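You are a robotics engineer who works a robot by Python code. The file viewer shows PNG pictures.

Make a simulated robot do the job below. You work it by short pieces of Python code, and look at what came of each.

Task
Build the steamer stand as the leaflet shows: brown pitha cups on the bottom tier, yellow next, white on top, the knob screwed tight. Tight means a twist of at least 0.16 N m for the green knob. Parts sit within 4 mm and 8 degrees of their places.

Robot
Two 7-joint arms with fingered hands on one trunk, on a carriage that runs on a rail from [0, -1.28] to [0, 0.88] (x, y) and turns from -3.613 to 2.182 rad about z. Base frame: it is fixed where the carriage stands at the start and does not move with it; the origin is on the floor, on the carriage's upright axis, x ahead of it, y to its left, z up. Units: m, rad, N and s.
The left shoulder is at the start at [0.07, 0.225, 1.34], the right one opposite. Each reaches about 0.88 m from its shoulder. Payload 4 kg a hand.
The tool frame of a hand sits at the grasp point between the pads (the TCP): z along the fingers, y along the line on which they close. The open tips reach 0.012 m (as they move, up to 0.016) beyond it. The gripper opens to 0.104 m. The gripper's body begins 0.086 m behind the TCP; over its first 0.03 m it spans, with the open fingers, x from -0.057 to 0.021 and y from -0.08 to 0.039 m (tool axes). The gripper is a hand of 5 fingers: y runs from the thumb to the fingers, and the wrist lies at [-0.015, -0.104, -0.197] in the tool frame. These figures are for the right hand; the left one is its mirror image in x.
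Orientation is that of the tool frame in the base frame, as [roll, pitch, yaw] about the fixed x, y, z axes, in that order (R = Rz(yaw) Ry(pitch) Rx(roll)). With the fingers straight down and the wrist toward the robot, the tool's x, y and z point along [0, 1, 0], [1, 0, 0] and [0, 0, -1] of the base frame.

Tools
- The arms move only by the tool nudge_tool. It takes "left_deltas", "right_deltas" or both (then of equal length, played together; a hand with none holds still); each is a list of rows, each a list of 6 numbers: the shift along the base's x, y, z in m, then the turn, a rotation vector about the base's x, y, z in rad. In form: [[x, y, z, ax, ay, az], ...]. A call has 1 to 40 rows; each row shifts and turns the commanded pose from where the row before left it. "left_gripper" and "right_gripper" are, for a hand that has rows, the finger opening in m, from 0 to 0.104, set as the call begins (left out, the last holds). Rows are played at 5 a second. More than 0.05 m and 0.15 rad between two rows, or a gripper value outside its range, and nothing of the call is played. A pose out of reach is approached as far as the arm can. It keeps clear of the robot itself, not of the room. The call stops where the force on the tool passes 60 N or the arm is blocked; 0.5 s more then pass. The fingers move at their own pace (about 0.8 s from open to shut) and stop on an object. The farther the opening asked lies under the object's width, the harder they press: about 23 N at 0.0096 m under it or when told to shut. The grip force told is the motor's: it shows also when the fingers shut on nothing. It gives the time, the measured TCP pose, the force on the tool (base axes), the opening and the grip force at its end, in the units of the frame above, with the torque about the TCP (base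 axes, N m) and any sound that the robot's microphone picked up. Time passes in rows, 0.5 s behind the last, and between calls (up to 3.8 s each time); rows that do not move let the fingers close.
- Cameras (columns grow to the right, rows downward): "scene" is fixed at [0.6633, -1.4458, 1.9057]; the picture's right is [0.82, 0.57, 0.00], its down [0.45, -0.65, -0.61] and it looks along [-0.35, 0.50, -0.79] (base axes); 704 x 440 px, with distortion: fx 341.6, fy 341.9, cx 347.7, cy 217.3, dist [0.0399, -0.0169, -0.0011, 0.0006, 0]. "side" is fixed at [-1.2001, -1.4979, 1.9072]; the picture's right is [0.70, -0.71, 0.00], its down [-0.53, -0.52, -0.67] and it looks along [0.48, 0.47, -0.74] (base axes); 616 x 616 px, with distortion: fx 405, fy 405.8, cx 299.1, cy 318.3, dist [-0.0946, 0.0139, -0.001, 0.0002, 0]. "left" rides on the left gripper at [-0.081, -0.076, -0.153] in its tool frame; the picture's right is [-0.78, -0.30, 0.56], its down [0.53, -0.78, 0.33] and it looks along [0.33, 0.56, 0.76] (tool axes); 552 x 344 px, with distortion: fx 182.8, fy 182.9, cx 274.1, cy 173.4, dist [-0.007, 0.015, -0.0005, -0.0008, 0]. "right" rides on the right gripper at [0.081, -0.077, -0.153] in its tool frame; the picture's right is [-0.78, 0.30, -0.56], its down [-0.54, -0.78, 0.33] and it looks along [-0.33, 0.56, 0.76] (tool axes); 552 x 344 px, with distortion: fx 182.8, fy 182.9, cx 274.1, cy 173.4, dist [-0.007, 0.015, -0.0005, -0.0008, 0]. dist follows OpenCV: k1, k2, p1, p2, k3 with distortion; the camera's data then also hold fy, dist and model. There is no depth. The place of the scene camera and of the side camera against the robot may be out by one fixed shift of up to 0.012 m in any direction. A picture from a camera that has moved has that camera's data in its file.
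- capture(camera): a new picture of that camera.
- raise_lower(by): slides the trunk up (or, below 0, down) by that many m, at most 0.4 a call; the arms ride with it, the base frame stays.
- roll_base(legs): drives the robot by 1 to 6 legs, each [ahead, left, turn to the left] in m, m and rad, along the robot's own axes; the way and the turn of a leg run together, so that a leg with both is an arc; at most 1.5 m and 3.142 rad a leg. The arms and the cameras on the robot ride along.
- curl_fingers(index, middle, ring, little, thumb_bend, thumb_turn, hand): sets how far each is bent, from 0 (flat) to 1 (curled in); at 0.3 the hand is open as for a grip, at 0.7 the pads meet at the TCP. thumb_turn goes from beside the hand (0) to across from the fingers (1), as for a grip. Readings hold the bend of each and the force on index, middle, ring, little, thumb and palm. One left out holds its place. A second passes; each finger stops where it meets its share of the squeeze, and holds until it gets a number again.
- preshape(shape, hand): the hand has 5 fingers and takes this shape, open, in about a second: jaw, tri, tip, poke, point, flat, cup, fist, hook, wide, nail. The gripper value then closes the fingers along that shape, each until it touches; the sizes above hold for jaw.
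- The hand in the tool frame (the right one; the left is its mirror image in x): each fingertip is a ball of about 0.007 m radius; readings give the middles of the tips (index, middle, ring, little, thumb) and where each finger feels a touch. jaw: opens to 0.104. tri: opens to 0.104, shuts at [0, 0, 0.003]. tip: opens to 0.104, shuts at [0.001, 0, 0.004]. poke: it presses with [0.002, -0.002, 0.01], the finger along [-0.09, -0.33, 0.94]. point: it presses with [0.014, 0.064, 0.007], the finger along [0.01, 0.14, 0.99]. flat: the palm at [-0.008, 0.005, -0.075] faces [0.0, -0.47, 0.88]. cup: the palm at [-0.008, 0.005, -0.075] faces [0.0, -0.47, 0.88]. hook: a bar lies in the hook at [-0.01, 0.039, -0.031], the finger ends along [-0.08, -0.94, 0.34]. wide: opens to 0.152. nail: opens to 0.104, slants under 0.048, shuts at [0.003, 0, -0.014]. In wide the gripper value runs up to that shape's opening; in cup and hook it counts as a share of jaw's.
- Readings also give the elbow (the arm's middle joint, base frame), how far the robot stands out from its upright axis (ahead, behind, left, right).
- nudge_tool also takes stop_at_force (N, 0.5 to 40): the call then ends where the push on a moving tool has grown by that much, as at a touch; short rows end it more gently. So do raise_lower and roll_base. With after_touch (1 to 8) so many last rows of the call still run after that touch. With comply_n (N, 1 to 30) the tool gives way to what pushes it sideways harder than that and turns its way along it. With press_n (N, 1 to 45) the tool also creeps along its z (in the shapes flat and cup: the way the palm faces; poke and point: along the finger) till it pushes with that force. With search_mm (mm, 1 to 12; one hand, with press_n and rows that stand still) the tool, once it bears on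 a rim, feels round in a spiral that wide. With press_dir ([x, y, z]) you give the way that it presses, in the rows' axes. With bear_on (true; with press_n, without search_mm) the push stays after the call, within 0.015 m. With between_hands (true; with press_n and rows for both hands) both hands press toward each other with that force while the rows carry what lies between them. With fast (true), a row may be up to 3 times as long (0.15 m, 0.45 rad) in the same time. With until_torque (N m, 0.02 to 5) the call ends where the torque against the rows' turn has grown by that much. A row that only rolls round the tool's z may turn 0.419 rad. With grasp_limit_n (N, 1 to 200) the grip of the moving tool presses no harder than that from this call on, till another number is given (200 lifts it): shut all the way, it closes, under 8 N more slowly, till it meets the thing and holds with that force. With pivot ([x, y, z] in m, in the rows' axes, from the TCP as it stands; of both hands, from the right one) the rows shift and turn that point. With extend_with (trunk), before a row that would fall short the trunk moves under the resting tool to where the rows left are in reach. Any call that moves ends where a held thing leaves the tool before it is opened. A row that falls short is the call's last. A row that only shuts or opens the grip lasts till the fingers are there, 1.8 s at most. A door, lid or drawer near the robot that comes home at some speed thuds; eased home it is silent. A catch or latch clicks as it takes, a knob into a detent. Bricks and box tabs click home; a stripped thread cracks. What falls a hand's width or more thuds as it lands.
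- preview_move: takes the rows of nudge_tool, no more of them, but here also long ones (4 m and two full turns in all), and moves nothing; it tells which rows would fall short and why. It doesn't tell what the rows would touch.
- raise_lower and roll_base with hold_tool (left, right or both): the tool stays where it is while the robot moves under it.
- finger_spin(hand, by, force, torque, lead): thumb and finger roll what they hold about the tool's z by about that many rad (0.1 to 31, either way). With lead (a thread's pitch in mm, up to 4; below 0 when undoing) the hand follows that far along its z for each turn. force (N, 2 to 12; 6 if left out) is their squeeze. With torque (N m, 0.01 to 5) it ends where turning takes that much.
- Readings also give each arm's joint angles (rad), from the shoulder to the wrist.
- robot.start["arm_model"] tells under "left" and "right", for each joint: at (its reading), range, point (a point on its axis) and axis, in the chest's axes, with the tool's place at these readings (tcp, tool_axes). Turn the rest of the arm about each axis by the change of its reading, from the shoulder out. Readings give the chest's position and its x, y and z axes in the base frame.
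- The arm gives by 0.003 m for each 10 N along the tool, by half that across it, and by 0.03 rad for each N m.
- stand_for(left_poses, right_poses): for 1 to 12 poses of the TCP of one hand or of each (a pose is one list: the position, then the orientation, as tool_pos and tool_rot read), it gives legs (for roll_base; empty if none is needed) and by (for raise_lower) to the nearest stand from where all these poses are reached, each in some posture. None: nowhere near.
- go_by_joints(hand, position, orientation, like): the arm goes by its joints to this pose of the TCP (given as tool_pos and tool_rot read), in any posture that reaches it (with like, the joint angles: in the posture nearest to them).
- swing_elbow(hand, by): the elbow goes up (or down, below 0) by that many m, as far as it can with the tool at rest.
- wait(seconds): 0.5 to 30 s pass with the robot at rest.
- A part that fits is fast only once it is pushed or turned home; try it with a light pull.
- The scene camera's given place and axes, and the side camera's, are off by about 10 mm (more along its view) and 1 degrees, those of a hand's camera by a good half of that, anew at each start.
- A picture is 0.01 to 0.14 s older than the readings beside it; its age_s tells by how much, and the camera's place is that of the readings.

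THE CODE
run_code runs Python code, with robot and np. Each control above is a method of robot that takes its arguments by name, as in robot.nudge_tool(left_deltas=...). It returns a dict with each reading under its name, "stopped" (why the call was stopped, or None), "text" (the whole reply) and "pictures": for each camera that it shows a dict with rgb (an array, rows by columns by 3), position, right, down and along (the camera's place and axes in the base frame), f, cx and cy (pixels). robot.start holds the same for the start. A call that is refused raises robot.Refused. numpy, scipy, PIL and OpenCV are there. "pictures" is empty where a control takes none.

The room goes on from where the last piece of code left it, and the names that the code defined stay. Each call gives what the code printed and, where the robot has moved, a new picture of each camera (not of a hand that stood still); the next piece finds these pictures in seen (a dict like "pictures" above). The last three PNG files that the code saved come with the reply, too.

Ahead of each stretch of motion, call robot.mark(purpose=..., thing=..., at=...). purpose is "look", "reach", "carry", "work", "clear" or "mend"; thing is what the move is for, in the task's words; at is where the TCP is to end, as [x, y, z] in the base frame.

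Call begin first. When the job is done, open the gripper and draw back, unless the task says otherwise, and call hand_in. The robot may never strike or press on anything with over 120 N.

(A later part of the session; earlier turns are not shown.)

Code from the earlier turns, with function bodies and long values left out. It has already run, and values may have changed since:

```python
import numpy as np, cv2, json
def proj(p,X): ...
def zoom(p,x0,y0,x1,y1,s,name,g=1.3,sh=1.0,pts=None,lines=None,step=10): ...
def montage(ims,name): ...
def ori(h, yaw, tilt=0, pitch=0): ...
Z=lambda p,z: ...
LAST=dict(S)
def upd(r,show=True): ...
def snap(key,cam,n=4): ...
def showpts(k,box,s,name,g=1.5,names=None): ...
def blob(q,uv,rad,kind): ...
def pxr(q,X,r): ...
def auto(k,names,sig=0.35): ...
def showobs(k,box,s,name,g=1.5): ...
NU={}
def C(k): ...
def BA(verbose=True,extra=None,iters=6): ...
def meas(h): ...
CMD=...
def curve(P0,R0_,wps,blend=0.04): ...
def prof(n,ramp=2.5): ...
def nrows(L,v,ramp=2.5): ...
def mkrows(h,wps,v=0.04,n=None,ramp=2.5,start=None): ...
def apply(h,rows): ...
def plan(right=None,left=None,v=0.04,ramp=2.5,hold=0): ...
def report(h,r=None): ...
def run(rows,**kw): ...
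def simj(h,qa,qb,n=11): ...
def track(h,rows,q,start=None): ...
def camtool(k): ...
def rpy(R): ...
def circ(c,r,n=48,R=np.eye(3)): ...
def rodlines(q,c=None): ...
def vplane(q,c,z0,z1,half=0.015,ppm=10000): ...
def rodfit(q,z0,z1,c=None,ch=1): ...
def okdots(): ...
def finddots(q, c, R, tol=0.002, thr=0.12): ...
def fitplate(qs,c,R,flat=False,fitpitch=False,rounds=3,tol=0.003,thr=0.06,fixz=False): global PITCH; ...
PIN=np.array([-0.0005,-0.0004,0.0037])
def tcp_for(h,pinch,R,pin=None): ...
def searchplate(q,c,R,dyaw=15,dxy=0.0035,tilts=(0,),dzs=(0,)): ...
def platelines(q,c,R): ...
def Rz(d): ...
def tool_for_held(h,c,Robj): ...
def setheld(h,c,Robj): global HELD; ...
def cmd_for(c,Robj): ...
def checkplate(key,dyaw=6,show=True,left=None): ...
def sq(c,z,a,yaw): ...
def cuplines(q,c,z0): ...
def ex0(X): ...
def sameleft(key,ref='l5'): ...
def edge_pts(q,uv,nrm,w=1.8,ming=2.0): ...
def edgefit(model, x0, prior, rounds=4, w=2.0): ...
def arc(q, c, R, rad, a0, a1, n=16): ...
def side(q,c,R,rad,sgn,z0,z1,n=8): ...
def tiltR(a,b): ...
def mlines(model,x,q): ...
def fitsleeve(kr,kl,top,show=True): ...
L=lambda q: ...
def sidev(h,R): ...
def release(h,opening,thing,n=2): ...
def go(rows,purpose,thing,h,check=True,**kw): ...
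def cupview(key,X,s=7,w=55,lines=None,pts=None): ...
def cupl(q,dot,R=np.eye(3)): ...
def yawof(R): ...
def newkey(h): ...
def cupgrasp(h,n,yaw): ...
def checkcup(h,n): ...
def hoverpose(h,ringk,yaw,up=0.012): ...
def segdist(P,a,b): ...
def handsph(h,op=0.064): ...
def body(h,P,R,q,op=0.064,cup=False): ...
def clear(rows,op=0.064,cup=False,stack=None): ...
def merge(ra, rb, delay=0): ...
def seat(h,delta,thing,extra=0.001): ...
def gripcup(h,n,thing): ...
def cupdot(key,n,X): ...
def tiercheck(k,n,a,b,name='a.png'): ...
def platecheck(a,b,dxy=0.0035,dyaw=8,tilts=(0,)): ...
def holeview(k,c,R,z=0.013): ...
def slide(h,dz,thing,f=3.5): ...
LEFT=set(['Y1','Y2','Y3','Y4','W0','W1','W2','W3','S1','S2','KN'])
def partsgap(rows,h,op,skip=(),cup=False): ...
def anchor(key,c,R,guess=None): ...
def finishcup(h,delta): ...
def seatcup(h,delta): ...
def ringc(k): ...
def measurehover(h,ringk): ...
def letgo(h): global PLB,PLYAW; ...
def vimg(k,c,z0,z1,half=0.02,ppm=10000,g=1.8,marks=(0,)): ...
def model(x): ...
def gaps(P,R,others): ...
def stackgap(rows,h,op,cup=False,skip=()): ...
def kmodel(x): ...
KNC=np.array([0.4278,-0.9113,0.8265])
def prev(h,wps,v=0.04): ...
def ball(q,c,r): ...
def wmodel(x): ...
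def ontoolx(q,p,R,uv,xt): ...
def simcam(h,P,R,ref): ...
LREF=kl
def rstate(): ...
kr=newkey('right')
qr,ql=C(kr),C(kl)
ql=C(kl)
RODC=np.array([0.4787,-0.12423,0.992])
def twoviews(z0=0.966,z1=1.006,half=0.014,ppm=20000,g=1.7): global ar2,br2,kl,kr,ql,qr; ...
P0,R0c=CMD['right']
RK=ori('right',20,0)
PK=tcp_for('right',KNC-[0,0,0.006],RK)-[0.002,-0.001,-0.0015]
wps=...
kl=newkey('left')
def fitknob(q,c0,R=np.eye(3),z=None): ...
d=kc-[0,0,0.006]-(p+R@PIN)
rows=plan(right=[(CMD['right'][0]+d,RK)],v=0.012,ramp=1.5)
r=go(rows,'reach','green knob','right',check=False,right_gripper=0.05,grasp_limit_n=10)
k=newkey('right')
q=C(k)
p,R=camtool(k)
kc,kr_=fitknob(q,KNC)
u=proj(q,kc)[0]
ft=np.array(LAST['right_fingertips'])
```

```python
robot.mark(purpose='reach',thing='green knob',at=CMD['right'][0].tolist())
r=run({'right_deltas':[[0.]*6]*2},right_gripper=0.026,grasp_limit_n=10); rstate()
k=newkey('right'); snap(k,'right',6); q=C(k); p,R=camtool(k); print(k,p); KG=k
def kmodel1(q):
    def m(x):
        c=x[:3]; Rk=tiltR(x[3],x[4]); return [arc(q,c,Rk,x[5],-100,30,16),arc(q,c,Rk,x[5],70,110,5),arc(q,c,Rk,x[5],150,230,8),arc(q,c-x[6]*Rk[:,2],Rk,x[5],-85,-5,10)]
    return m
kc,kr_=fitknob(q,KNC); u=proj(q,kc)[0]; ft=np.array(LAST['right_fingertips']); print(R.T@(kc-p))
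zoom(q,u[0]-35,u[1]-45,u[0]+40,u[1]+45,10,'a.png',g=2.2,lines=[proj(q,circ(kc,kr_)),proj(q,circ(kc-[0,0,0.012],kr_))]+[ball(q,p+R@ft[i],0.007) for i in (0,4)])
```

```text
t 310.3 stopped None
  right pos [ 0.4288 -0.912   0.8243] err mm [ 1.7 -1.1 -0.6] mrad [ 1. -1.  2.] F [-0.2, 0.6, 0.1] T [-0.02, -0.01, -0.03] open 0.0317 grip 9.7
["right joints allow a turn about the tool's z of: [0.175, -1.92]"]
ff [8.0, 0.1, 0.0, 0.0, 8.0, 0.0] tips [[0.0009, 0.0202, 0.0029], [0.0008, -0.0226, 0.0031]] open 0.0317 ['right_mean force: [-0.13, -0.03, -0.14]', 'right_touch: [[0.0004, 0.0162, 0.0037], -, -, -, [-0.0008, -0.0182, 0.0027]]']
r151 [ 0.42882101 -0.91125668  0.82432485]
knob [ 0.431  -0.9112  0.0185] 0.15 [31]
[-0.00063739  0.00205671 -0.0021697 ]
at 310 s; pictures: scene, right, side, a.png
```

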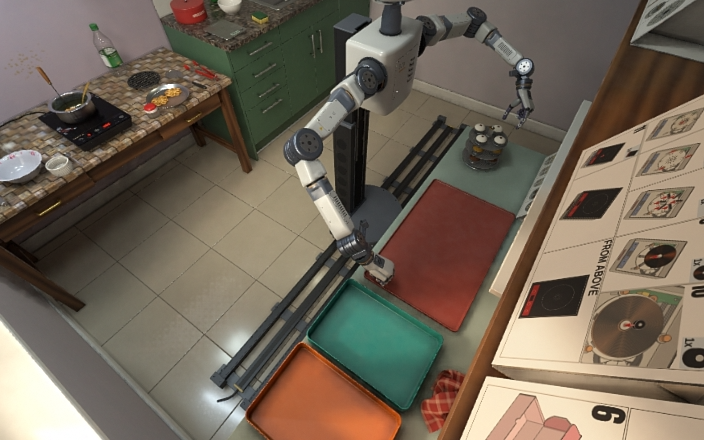

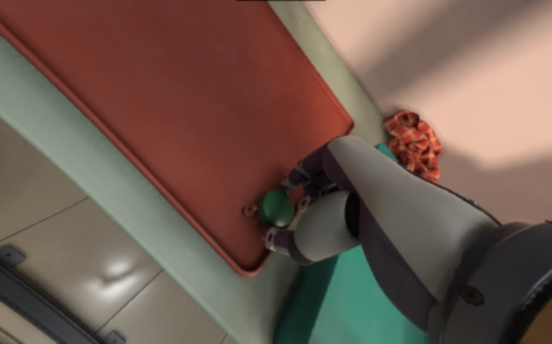

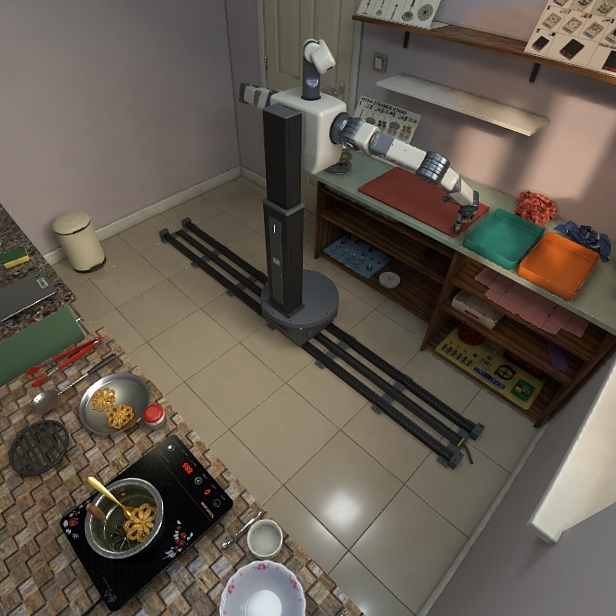

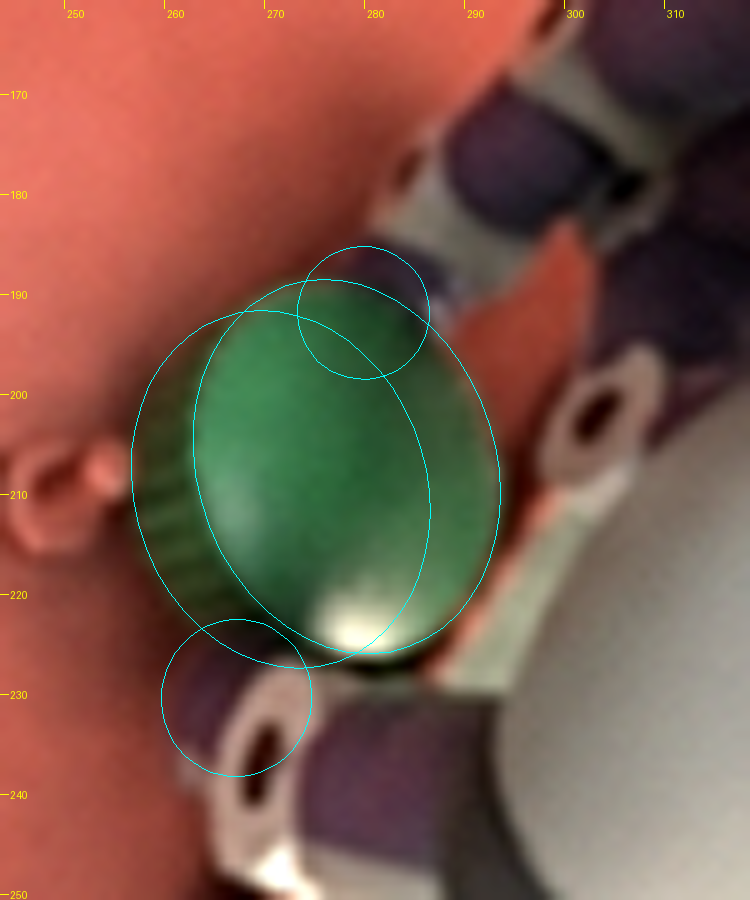

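```python
LEFT.discard('KN'); kt=np.array([0.0,0.0,0.0203])   # foot of the neck in the tool frame
Rh=ori('right',40,0); Ph=Z(RODC,1.0)-Rh@kt-[0.0016,-0.0013,-0.001]; P0,R0c=CMD['right']
wps=[(P0+[0,0,0.07],R0c,0.035),(np.array([0.45,-0.45,1.02]),ori('right',32,0),0.12),(Ph+[-0.003,-0.04,0.015],Rh,0.025),(Ph,Rh)]
rows=plan(right=wps,v=0.038,ramp=3); print(len(rows['right_deltas'])); clear(rows,0.035); stackgap(rows,'right',0.035)
r=go(rows,'carry','green knob','right'); rstate()
twoviews(0.97,1.04,half=0.025,ppm=14000,g=1.9)
p,R=camtool(kr); print(p)
```

```text
27
  right rod gap 0.021 row 25 part 0 | end gap 0.022 | min joint margin 0.19 end q [ 1.2 -0.  -1.3  1.7  0.7 -1.5  0.8] elbow [ 0.39 -0.51  1.13]
  arm-arm gap 0.131 row 26 of 27
  stack gap {'plate': (0.079, 26), 'sleeve': (0.035, 26), 'tip': (0.024, 25), 'R': (0.053, 26), 'F': (0.055, 26), 'N': (0.055, 26), 'L': (0.052, 26), 'maxx': 0.529} rows 27
t 316.0 stopped None
  right pos [ 0.4781 -0.1238  1.0214] err mm [ 1.  -0.9  0.1] mrad [ 4. -0.  0.] F [0.8, 0.2, -0.3] T [0.04, 0.03, 0.01] open 0.0317 grip 9.8
["right joints allow a turn about the tool's z of: [1.222, -1.92]"]
ff [7.8, 0.0, 0.1, 0.1, 7.8, 0.0] tips [[0.0009, 0.0202, 0.0029], [0.0008, -0.0226, 0.0031]] open 0.0317 ['right_touch: [[0.0013, 0.0156, 0.0034], -, -, -, [0.0, -0.0169, 0.0034]]']
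score 0.057
plate [ 0.4782 -0.1224  0.9261] rotvec deg [  0.11   0.28 -17.12] n [95] rms 0.15 pitch 7.421
r152 shift [ 1.2  1.4 -0.6 -0.3  0.2  1.5]
r152 l153
[ 0.47813604 -0.12214038  1.0200332 ]
at 316 s; pictures: scene, right, side, a.png
```

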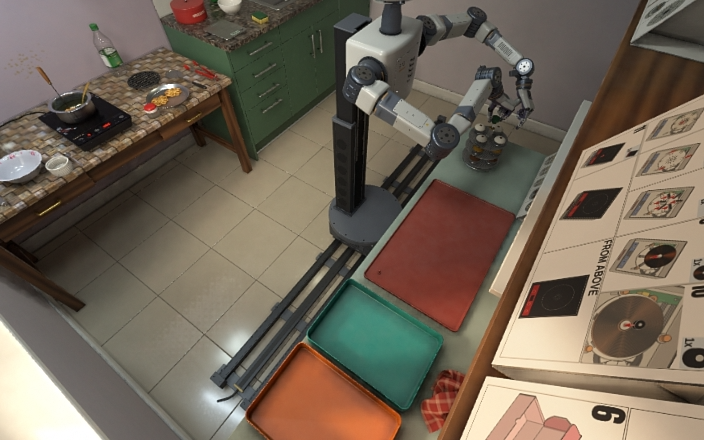

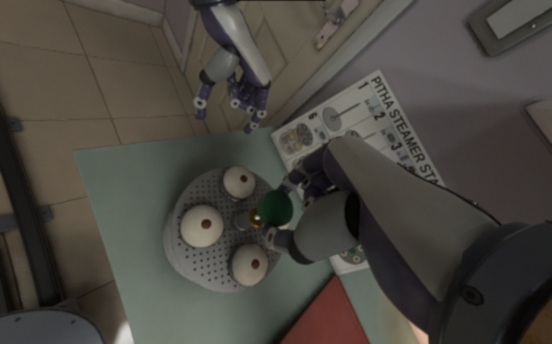

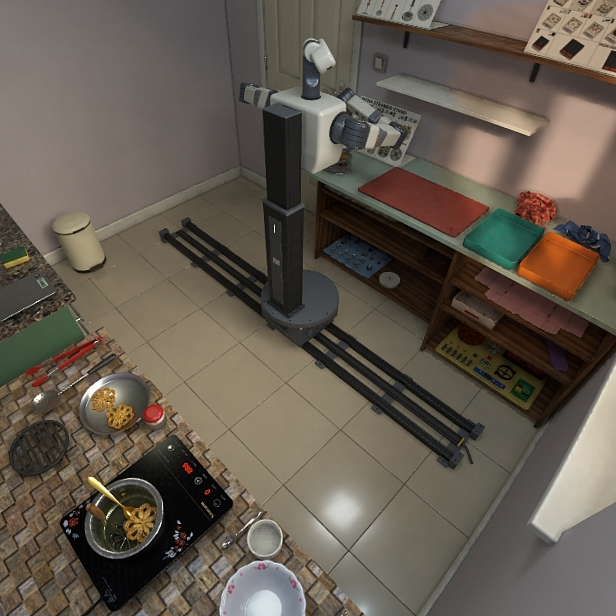

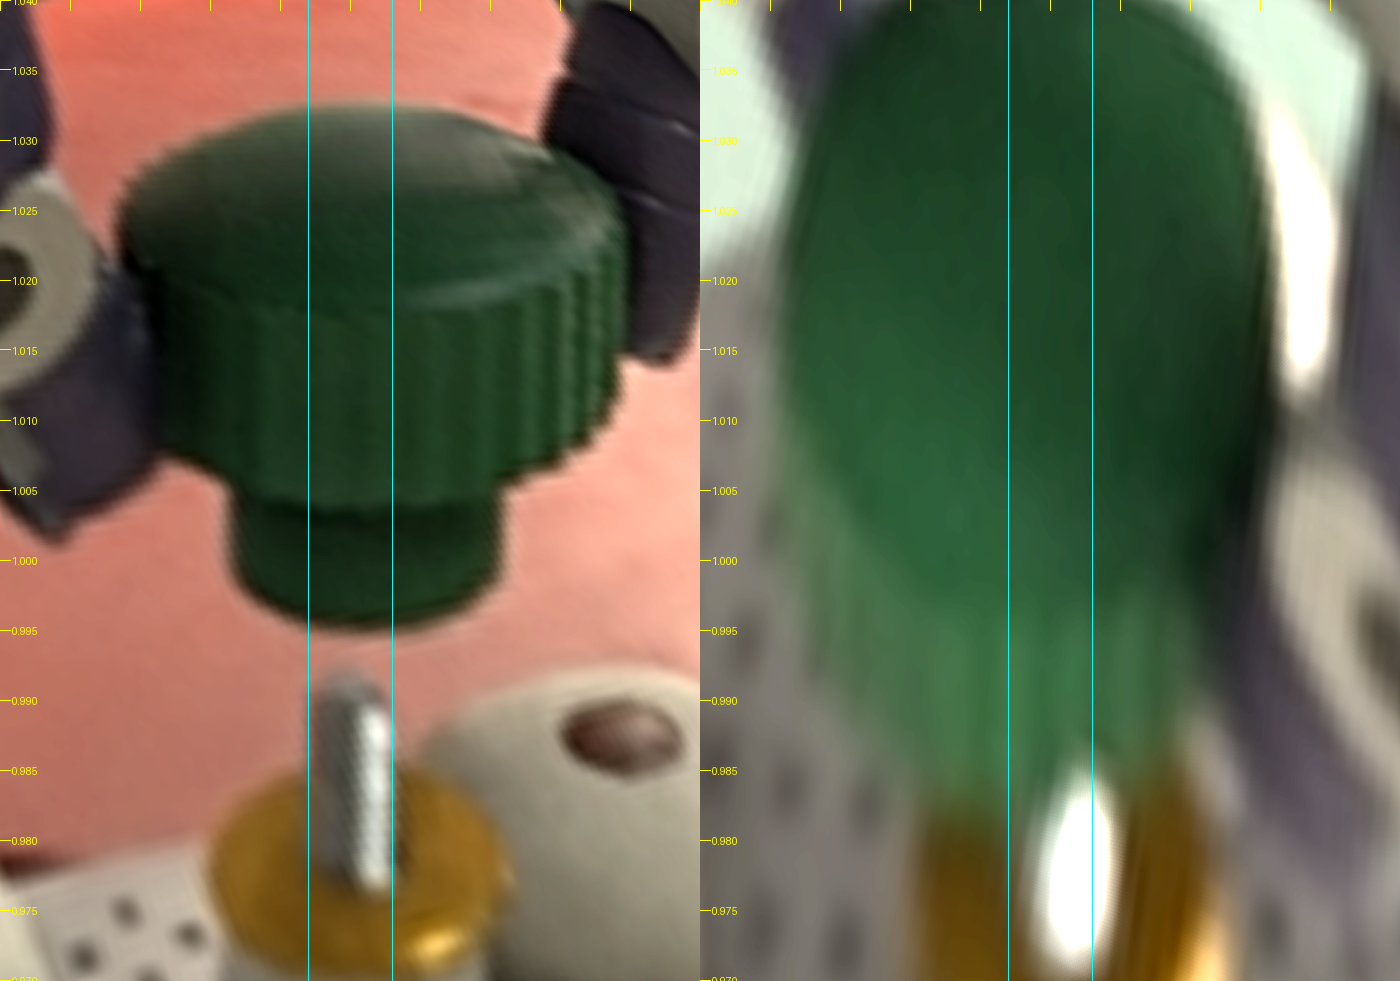

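```python
def knobmodel(x):
    f=x[:3]; Rk=tiltR(x[3],x[4]); rn,rh,h1,h2=x[5:9]; a=Rk[:,2]; L=[]
    L+=[arc(ql,f,Rk,rn,-75,75,14),side(ql,f,Rk,rn,1,0.001,0.004,3),side(ql,f,Rk,rn,-1,0.001,0.004,3)]
    L+=[arc(ql,f+h1*a,Rk,rh,38,80,7),arc(ql,f+h1*a,Rk,rh,-46,-38,2),arc(ql,f+h1*a,Rk,rh,-25,25,6),arc(ql,f+h2*a,Rk,rh,-100,-85,3),arc(ql,f+h2*a,Rk,rh,10,60,6)]
    L+=[arc(qr,f+h2*a,Rk,rh,75,165,10),arc(qr,f+h2*a,Rk,rh,-140,-85,7),arc(qr,f+h1*a,Rk,rh,-80,-30,8),arc(qr,f+h1*a,Rk,rh,-25,-5,3)]
    return L
x0=np.r_[RODC[0]-0.001,RODC[1],1.0,0,0,0.0097,0.018,0.012,0.025]
xk,e,n=edgefit(knobmodel,x0,np.array([0.004]*3+[0.05]*2+[0.001,0.001,0.002,0.002]),rounds=6); print(xk.round(4),np.degrees(xk[3:5]).round(2),e,n)
Rk=tiltR(xk[3],xk[4]); print('foot-rod mm',((xk[:3]-RODC)*1000).round(2))
u=proj(qr,xk[:3]+[0,0,0.02])[0]; v=proj(ql,xk[:3]+[0,0,0.012])[0]
montage([zoom(qr,u[0]-30,u[1]-30,u[0]+30,u[1]+30,12,None,g=2.4,lines=mlines(knobmodel,xk,qr)),zoom(ql,v[0]-45,v[1]-35,v[0]+45,v[1]+40,10,None,g=2.0,lines=mlines(knobmodel,xk,ql))],'a.png')
p,R=camtool(kr); print('head centre in tool (anchored)',R.T@(xk[:3]+0.0185*Rk[:,2]-p+NU[kr][:3]*0), NU[kr]*1000)
```

```text
[ 0.4772 -0.1223  1.0016  0.0094 -0.0053  0.0097  0.0175  0.0125  0.0248] [ 0.54 -0.3 ] 0.08763787027737507 [14, 3, 3, 7, 2, 5, 3, 6, 10, 7, 7, 3]
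foot-rod mm [-1.47  1.91  9.6 ]
head centre in tool (anchored) [ 3.72215985e-04 -9.98054690e-04 -6.79335422e-05] [ 1.24370454  1.39693727 -0.58126432 -0.29314092  0.23354366  1.47960065]
at 316 s; pictures: a.png
```

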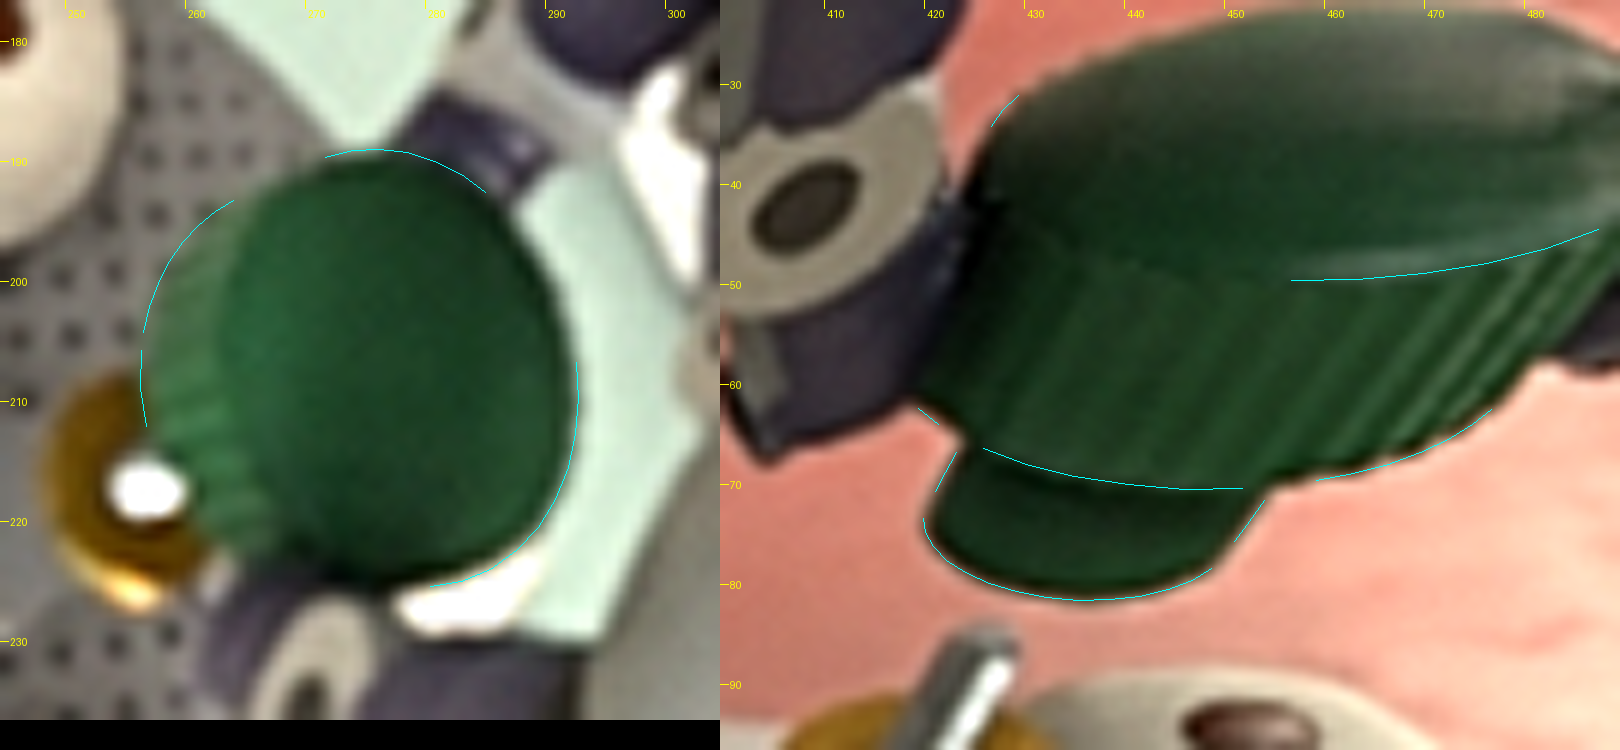

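```python
ROD2=RODC+[0,-0.0004,0]
d=Z(ROD2,0.9935)-xk[:3]; print(d)
rows=[[d[0]*0.5,d[1]*0.5,d[2]*0.3,0,0,0],[d[0]*0.5,d[1]*0.5,d[2]*0.4,0,0,0],[0,0,d[2]*0.3,0,0,0]]
r=go({'right_deltas':rows},'carry','green knob','right',check=False); rstate()
def knobnow(guess,show=True):
    global xk
    twoviews(0.97,1.035,half=0.022,ppm=14000,g=1.9)
    x0=np.r_[guess,0,0,0.0097,0.0175,0.0125,0.0248]
    xk,e,n=edgefit(knobmodel,x0,np.array([0.004]*3+[0.05]*2+[0.0001]*4),rounds=6); print('knob foot',xk[:3].round(4),'tilt',np.degrees(xk[3:5]).round(2),round(e,2),n,'| foot-rod mm',((xk[:3]-ROD2)*1000).round(2))
    u=proj(qr,xk[:3]+[0,0,0.02])[0]; v=proj(ql,xk[:3]+[0,0,0.008])[0]
    if show: montage([zoom(qr,u[0]-30,u[1]-30,u[0]+30,u[1]+30,10,None,g=2.4,lines=mlines(knobmodel,xk,qr)),zoom(ql,v[0]-45,v[1]-40,v[0]+55,v[1]+35,8,None,g=2.0,lines=mlines(knobmodel,xk,ql))],'b.png')
knobnow(Z(ROD2,0.9935))
```

```text
[ 0.00146951 -0.0023055  -0.00810396]
t 317.1 stopped None
  right pos [ 0.4792 -0.1251  1.0124] err mm [ 0.6  0.1 -0.8] mrad [ 8. -0.  1.] F [1.4, -0.4, -0.3] T [0.03, -0.03, 0.01] open 0.0317 grip 9.8
["right joints allow a turn about the tool's z of: [1.396, -1.92]"]
ff [7.9, 0.1, 0.0, 0.0, 7.7, 0.1] tips [[0.0009, 0.0202, 0.0029], [0.0008, -0.0226, 0.0031]] open 0.0317 ['right_touch: [[0.0008, 0.0157, 0.0027], -, -, -, [-0.0002, -0.0167, 0.003]]']
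score 0.06
plate [ 0.4796 -0.1232  0.9268] rotvec deg [  0.08   0.38 -17.08] n [93] rms 0.14 pitch 7.421
r154 shift [-0.5  1.2 -0.8 -0.3  0.1  0.9]
r154 l155
knob foot [ 0.4788 -0.1236  0.994 ] tilt [ 0.66 -0.72] 0.1 [12, 3, 3, 7, 2, 5, 3, 5, 10, 7, 7, 2] | foot-rod mm [0.06 1.04 1.97]
at 317 s; pictures: scene, right, side, a.png, b.png
```

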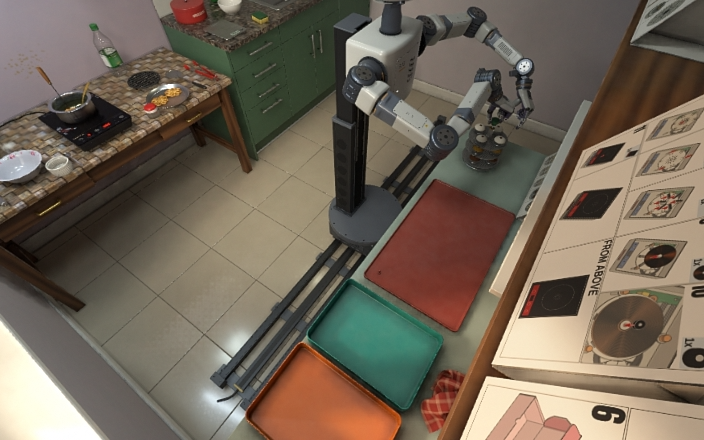

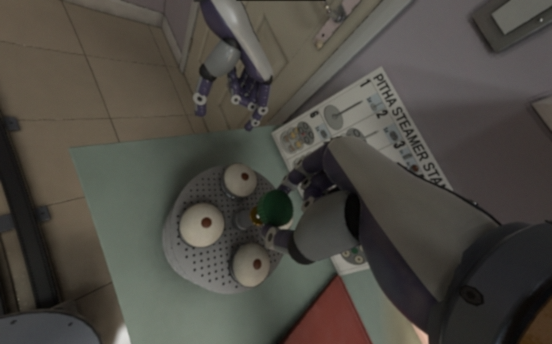

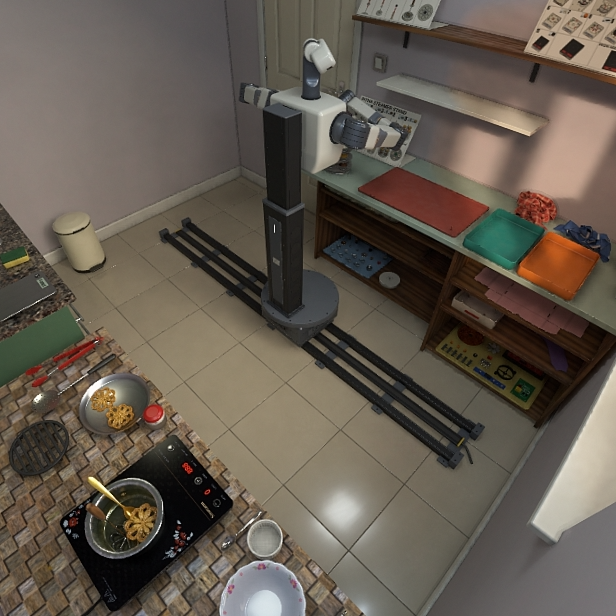

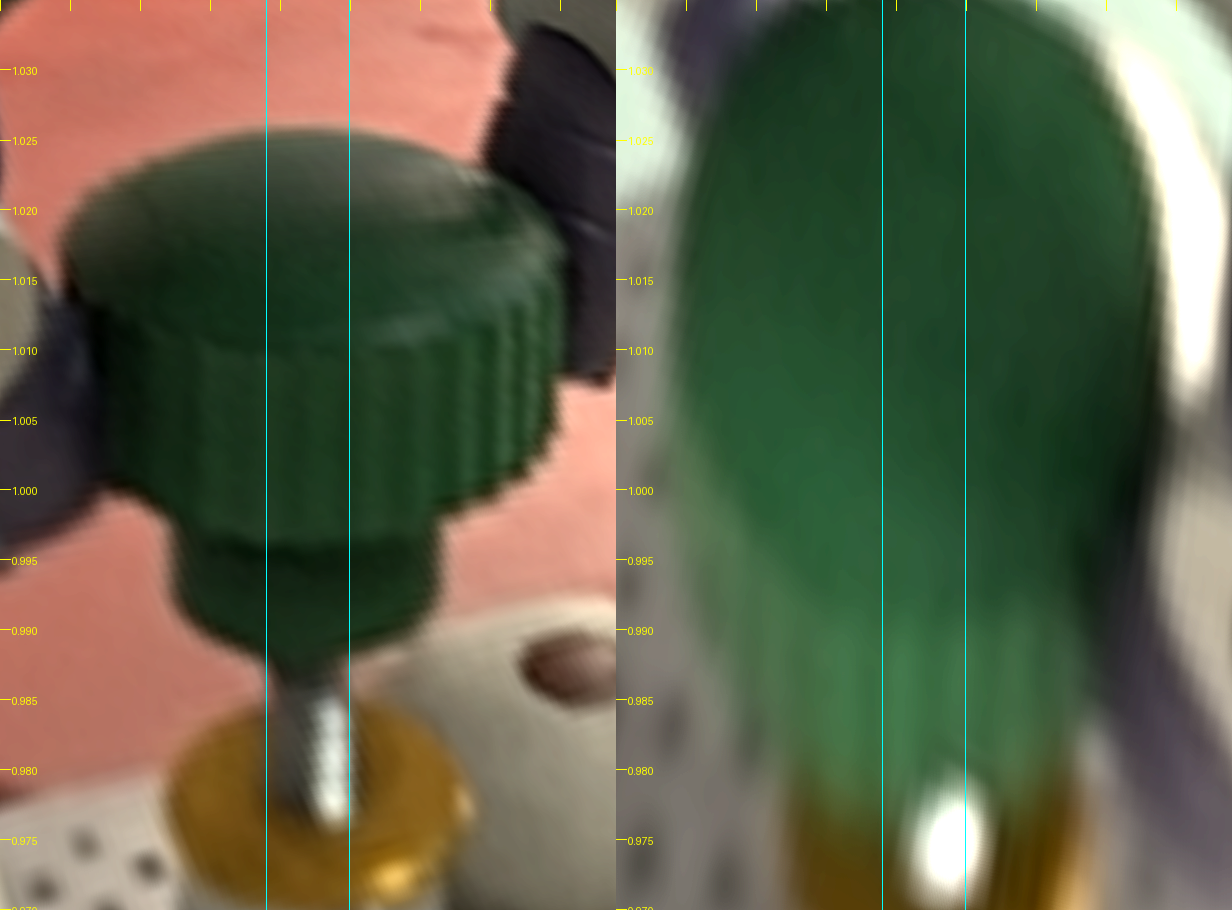

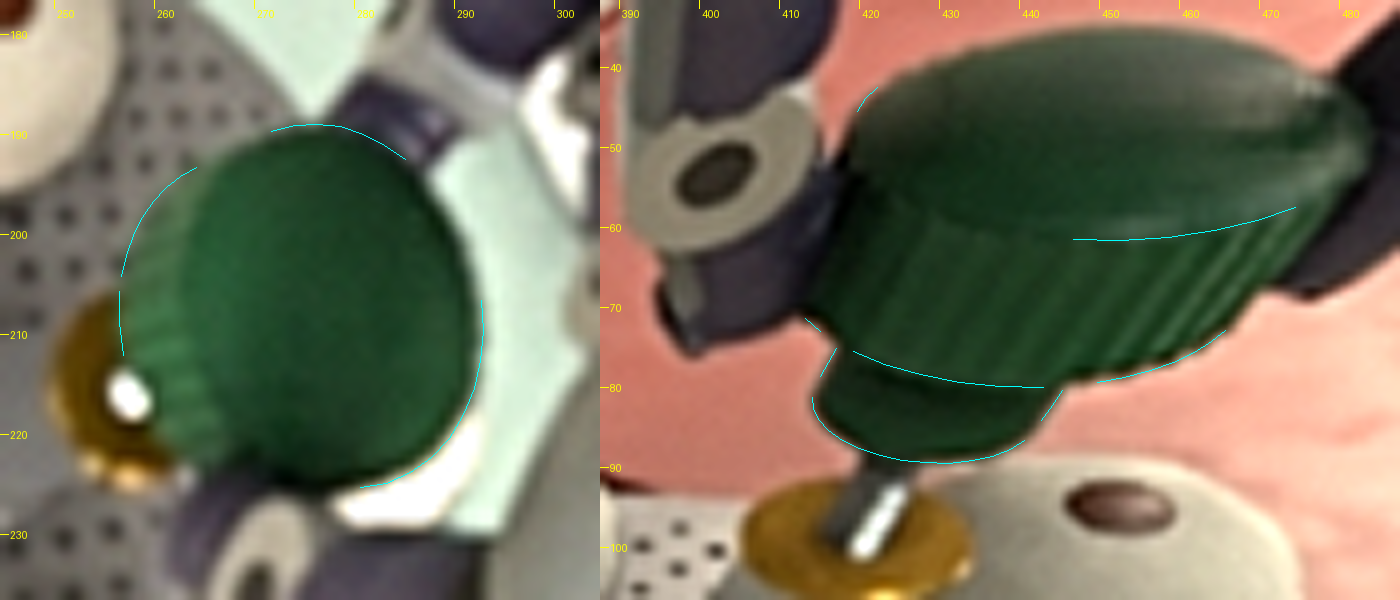

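```python
ck=[CMD['right'][0]+[0,-0.001,0],CMD['right'][1].copy()]
robot.mark(purpose='carry',thing='green knob',at=(ck[0]-[0,0,0.004]).tolist())
r=run({'right_deltas':[[0,-0.001,0,0,0,0]]+[[0.]*6]*8},press_n=2.5); rstate()
knobnow(Z(ROD2,0.9935+LAST['right_tool_pos'][2]-1.0124))
```

```text
t 319.4 stopped None
  right pos [ 0.4801 -0.1276  1.003 ] err mm [  1.5  -1.4 -10.2] mrad [ 5. -1.  3.] F [-1.0, 0.4, 0.2] T [0.0, 0.0, 0.03] open 0.0301 grip 9.9
["right joints allow a turn about the tool's z of: [1.396, -2.094]"]
ff [7.3, 0.0, 0.0, 0.0, 7.5, 0.1] tips [[-0.0004, 0.0202, 0.0047], [0.001, -0.0226, 0.0017]] open 0.0301 ['right_mean force: [-0.1, 0.09, -0.15]', 'right_touch: [[0.0006, 0.0176, 0.0041], -, -, -, [0.0, -0.0165, 0.002]]']
score 0.06
plate [ 0.48   -0.1235  0.9272] rotvec deg [  0.14   0.36 -17.14] n [91] rms 0.18 pitch 7.421
r156 shift [-1.1  1.2 -0.8 -0.3  0.3  2. ]
r156 l157
knob foot [ 0.4791 -0.1249  0.9844] tilt [-0.27  1.43] 0.11 [12, 3, 3, 7, 2, 5, 3, 4, 10, 6, 8, 2] | foot-rod mm [ 0.42 -0.23 -7.6 ]
at 319 s; pictures: scene, right, side, a.png, b.png
```

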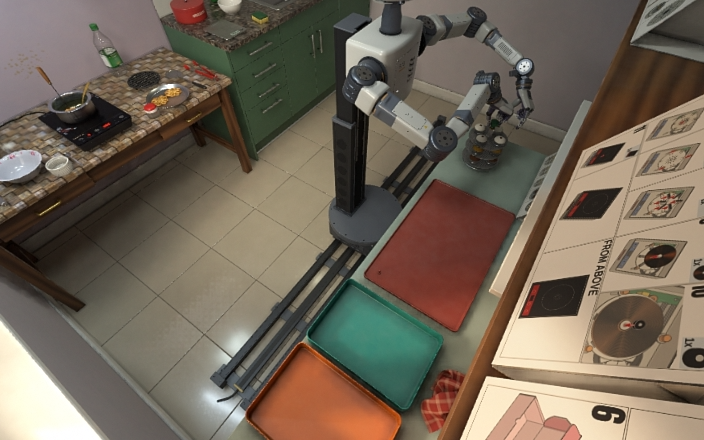

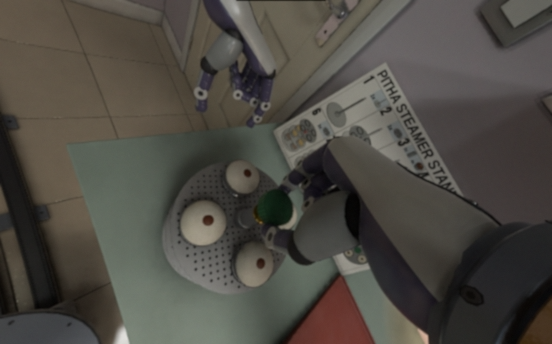

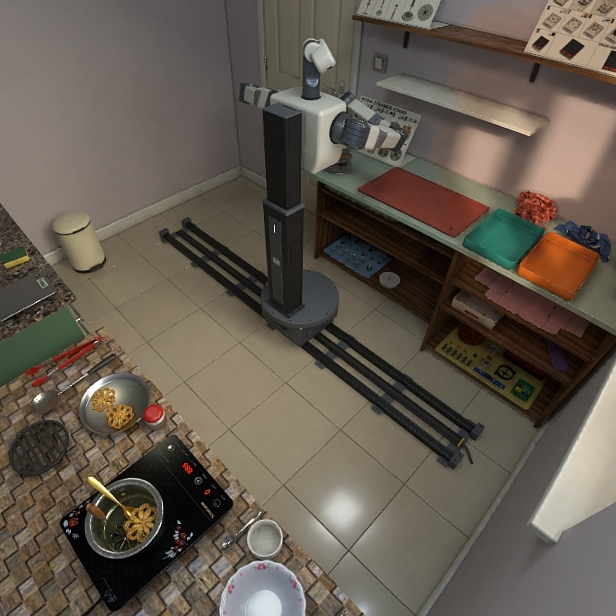

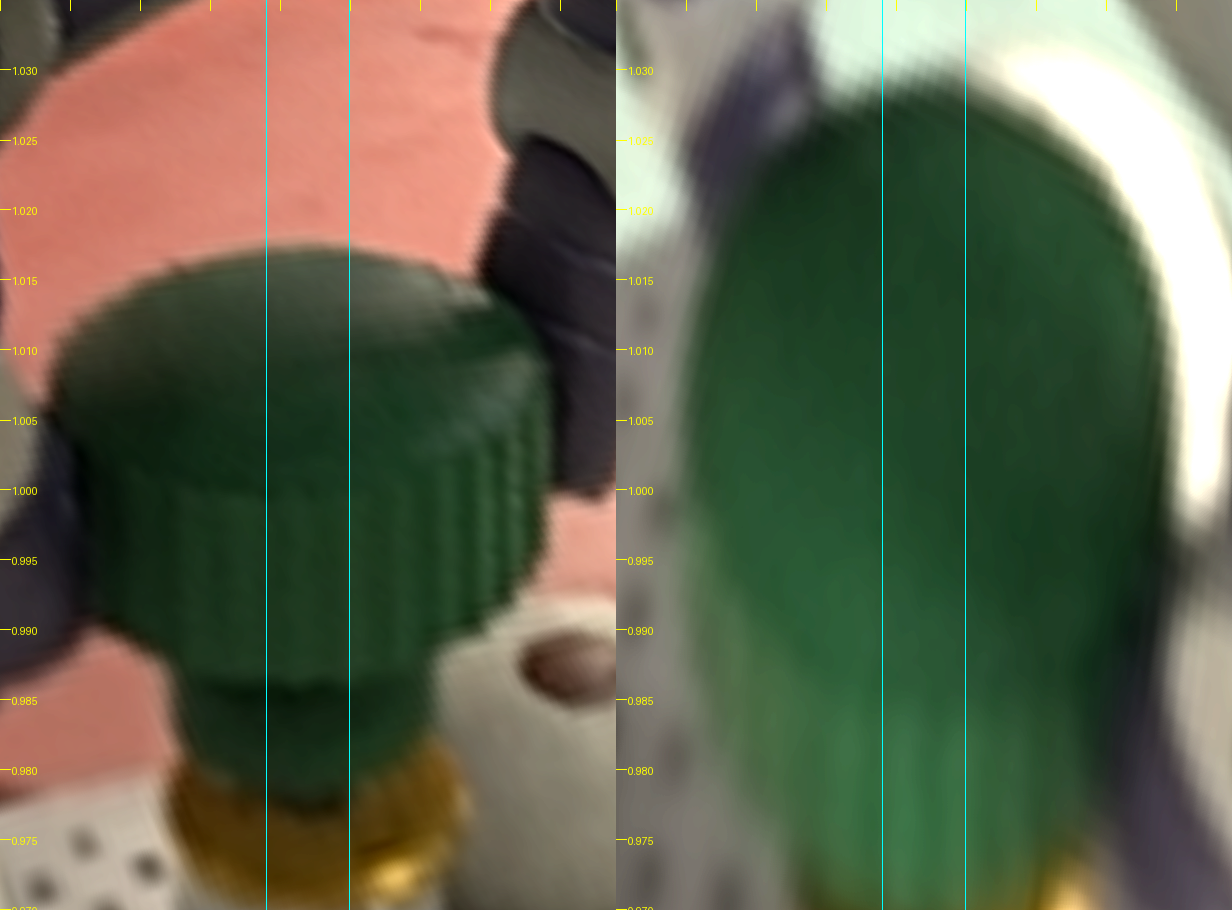

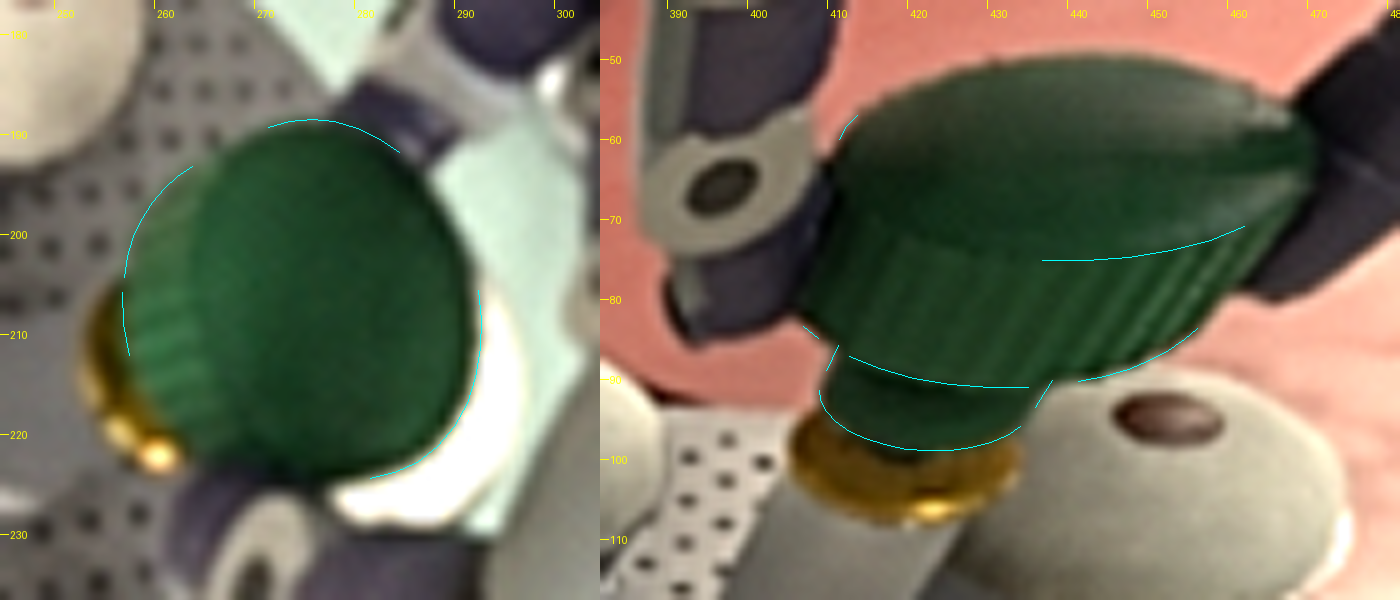

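```python
robot.mark(purpose='carry',thing='green knob',at=(CMD['right'][0]-[0,0,0.003]).tolist())
r=run({'right_deltas':[[0.]*6]*6},press_n=2.5); rstate()
knobnow(Z(ROD2,0.9844+LAST['right_tool_pos'][2]-1.003))
```

```text
t 320.7 stopped None
  right pos [ 0.4795 -0.1275  1.0015] err mm [-0.6  0.1 -1.5] mrad [ 3. -3. -1.] F [-0.3, 0.0, 2.8] T [0.02, -0.03, -0.02] open 0.0301 grip 9.8
["right joints allow a turn about the tool's z of: [1.396, -2.094]"]
ff [8.2, 0.0, 0.0, 0.0, 8.0, 0.1] tips [[-0.0004, 0.0202, 0.0047], [0.001, -0.0226, 0.0017]] open 0.0301 ['right_mean force: [-0.66, 0.12, 1.39]', 'right_touch: [[0.0004, 0.0176, 0.0037], -, -, -, [-0.0001, -0.0162, 0.0018]]']
score 0.056
plate [ 0.4793 -0.1239  0.9269] rotvec deg [ -0.15   0.29 -17.11] n [90] rms 0.15 pitch 7.421
r158 shift [-0.5  0.6 -0.6 -0.4  0.3  0.4]
r158 l159
knob foot [ 0.4791 -0.1242  0.9821] tilt [0.91 0.77] 0.13 [11, 3, 3, 7, 2, 4, 3, 6, 10, 7, 8, 3] | foot-rod mm [ 0.39  0.4  -9.9 ]
at 321 s; pictures: scene, side, a.png, b.png
```

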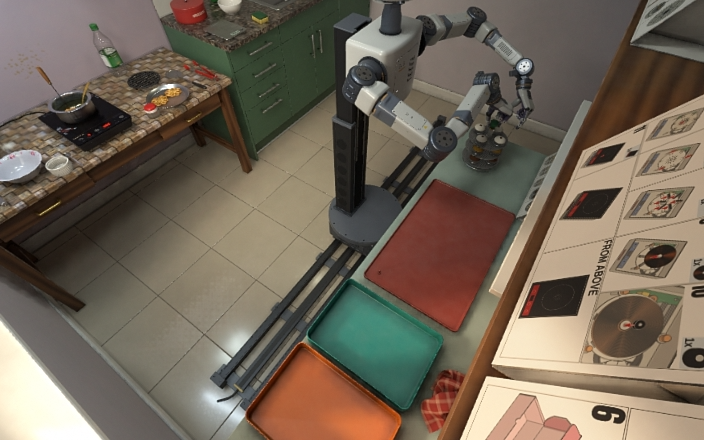

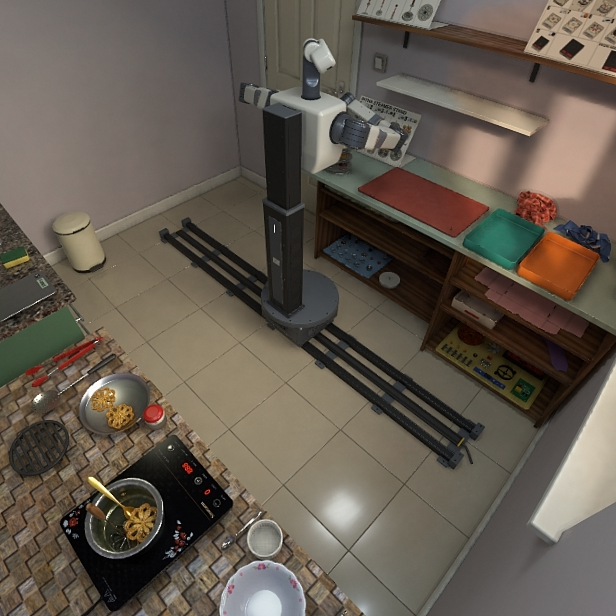

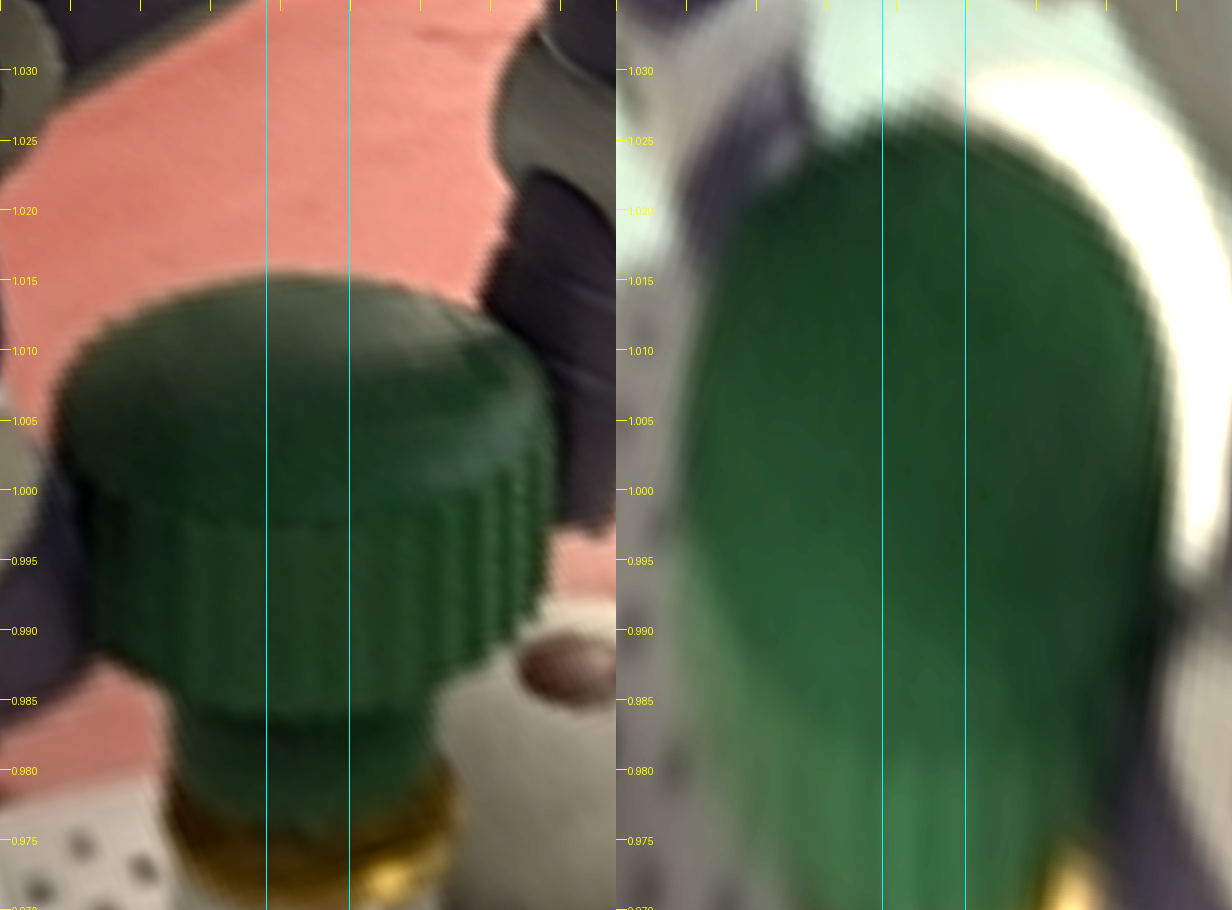

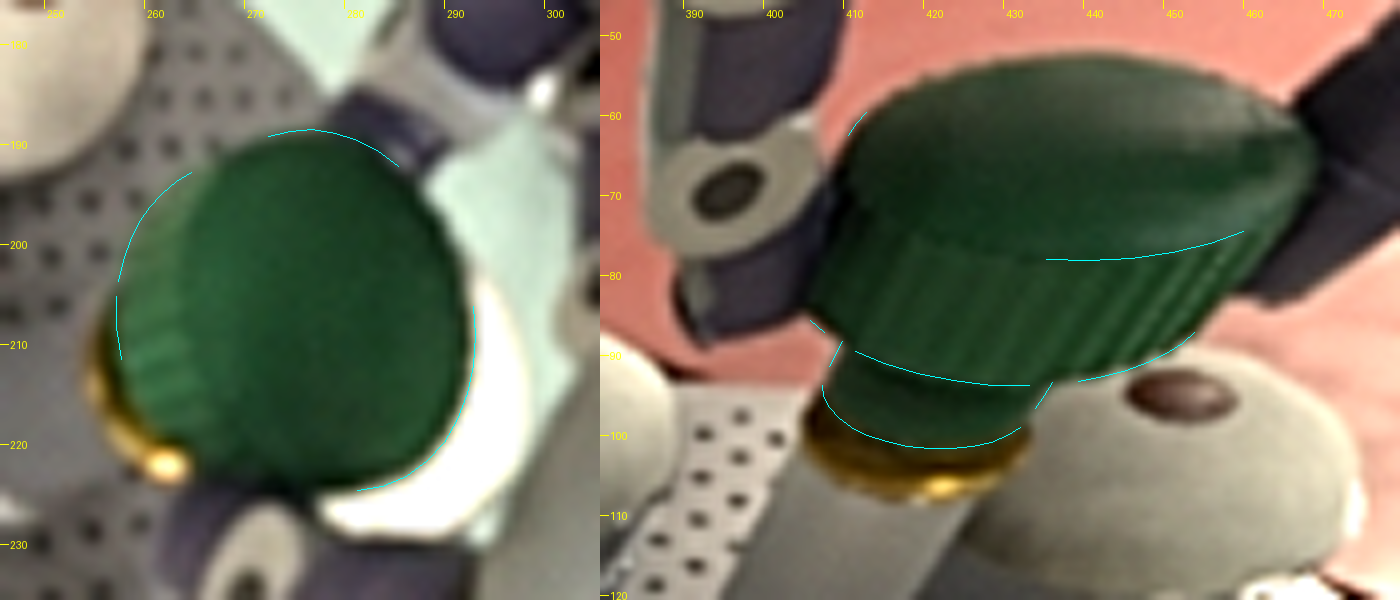

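```python
robot.mark(purpose='work',thing='green knob',at=(meas('right')[0]-[0,0,0.002]).tolist())
r=robot.finger_spin(hand='right',by=12.6,force=6,torque=0.1,lead=1.0); upd(r)
def show(r): print('\n'.join(l for l in r['text'].split('\n') if not l.startswith(('left_','left ','trunk','robot x','stands','chest','right_elbow','right_bend','right_shape'))))
show(r)
knobnow(Z(ROD2,0.9805))
```

```text
t 356.7 stopped None
clock: 356.7
right_tool_pos: [0.4812, -0.1264, 0.9978]
right_tool_rot: [3.138, -0.002, 2.27]
right_force: [0.2, 0.1, 0.1]
right_torque: [-0.01, 0.05, 0.01]
right_opening: 0.034
right_finger_force: 0.1
right_finger forces: [0.0, 0.0, 0.1, 0.0, 0.1, 0.0]
right_fingertips: [[0.0093, 0.0241, 0.0047], [-0.0082, -0.0033, -0.0518], [-0.0248, -0.005, -0.0585], [-0.036, -0.0056, -0.0662], [-0.0091, -0.0249, 0.0034]]
right_joint angles: [1.204, 0.012, -1.333, 1.667, 0.73, -1.386, 0.852]
fingers rolled: 12.636
strokes: 18
score 0.058
plate [ 0.4785 -0.1248  0.9267] rotvec deg [ -0.14   0.3  -17.14] n [88] rms 0.14 pitch 7.421
r160 shift [-0.2 -0.4 -0.1 -0.6  0.3  0.8]
r160 l161
knob foot [ 0.4792 -0.1242  0.9777] tilt [ 1.12 -0.09] 0.18 [13, 2, 3, 6, 2, 5, 3, 6, 10, 7, 6, 1] | foot-rod mm [  0.5    0.38 -14.27]
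at 357 s; pictures: scene, right, side, a.png, b.png
```

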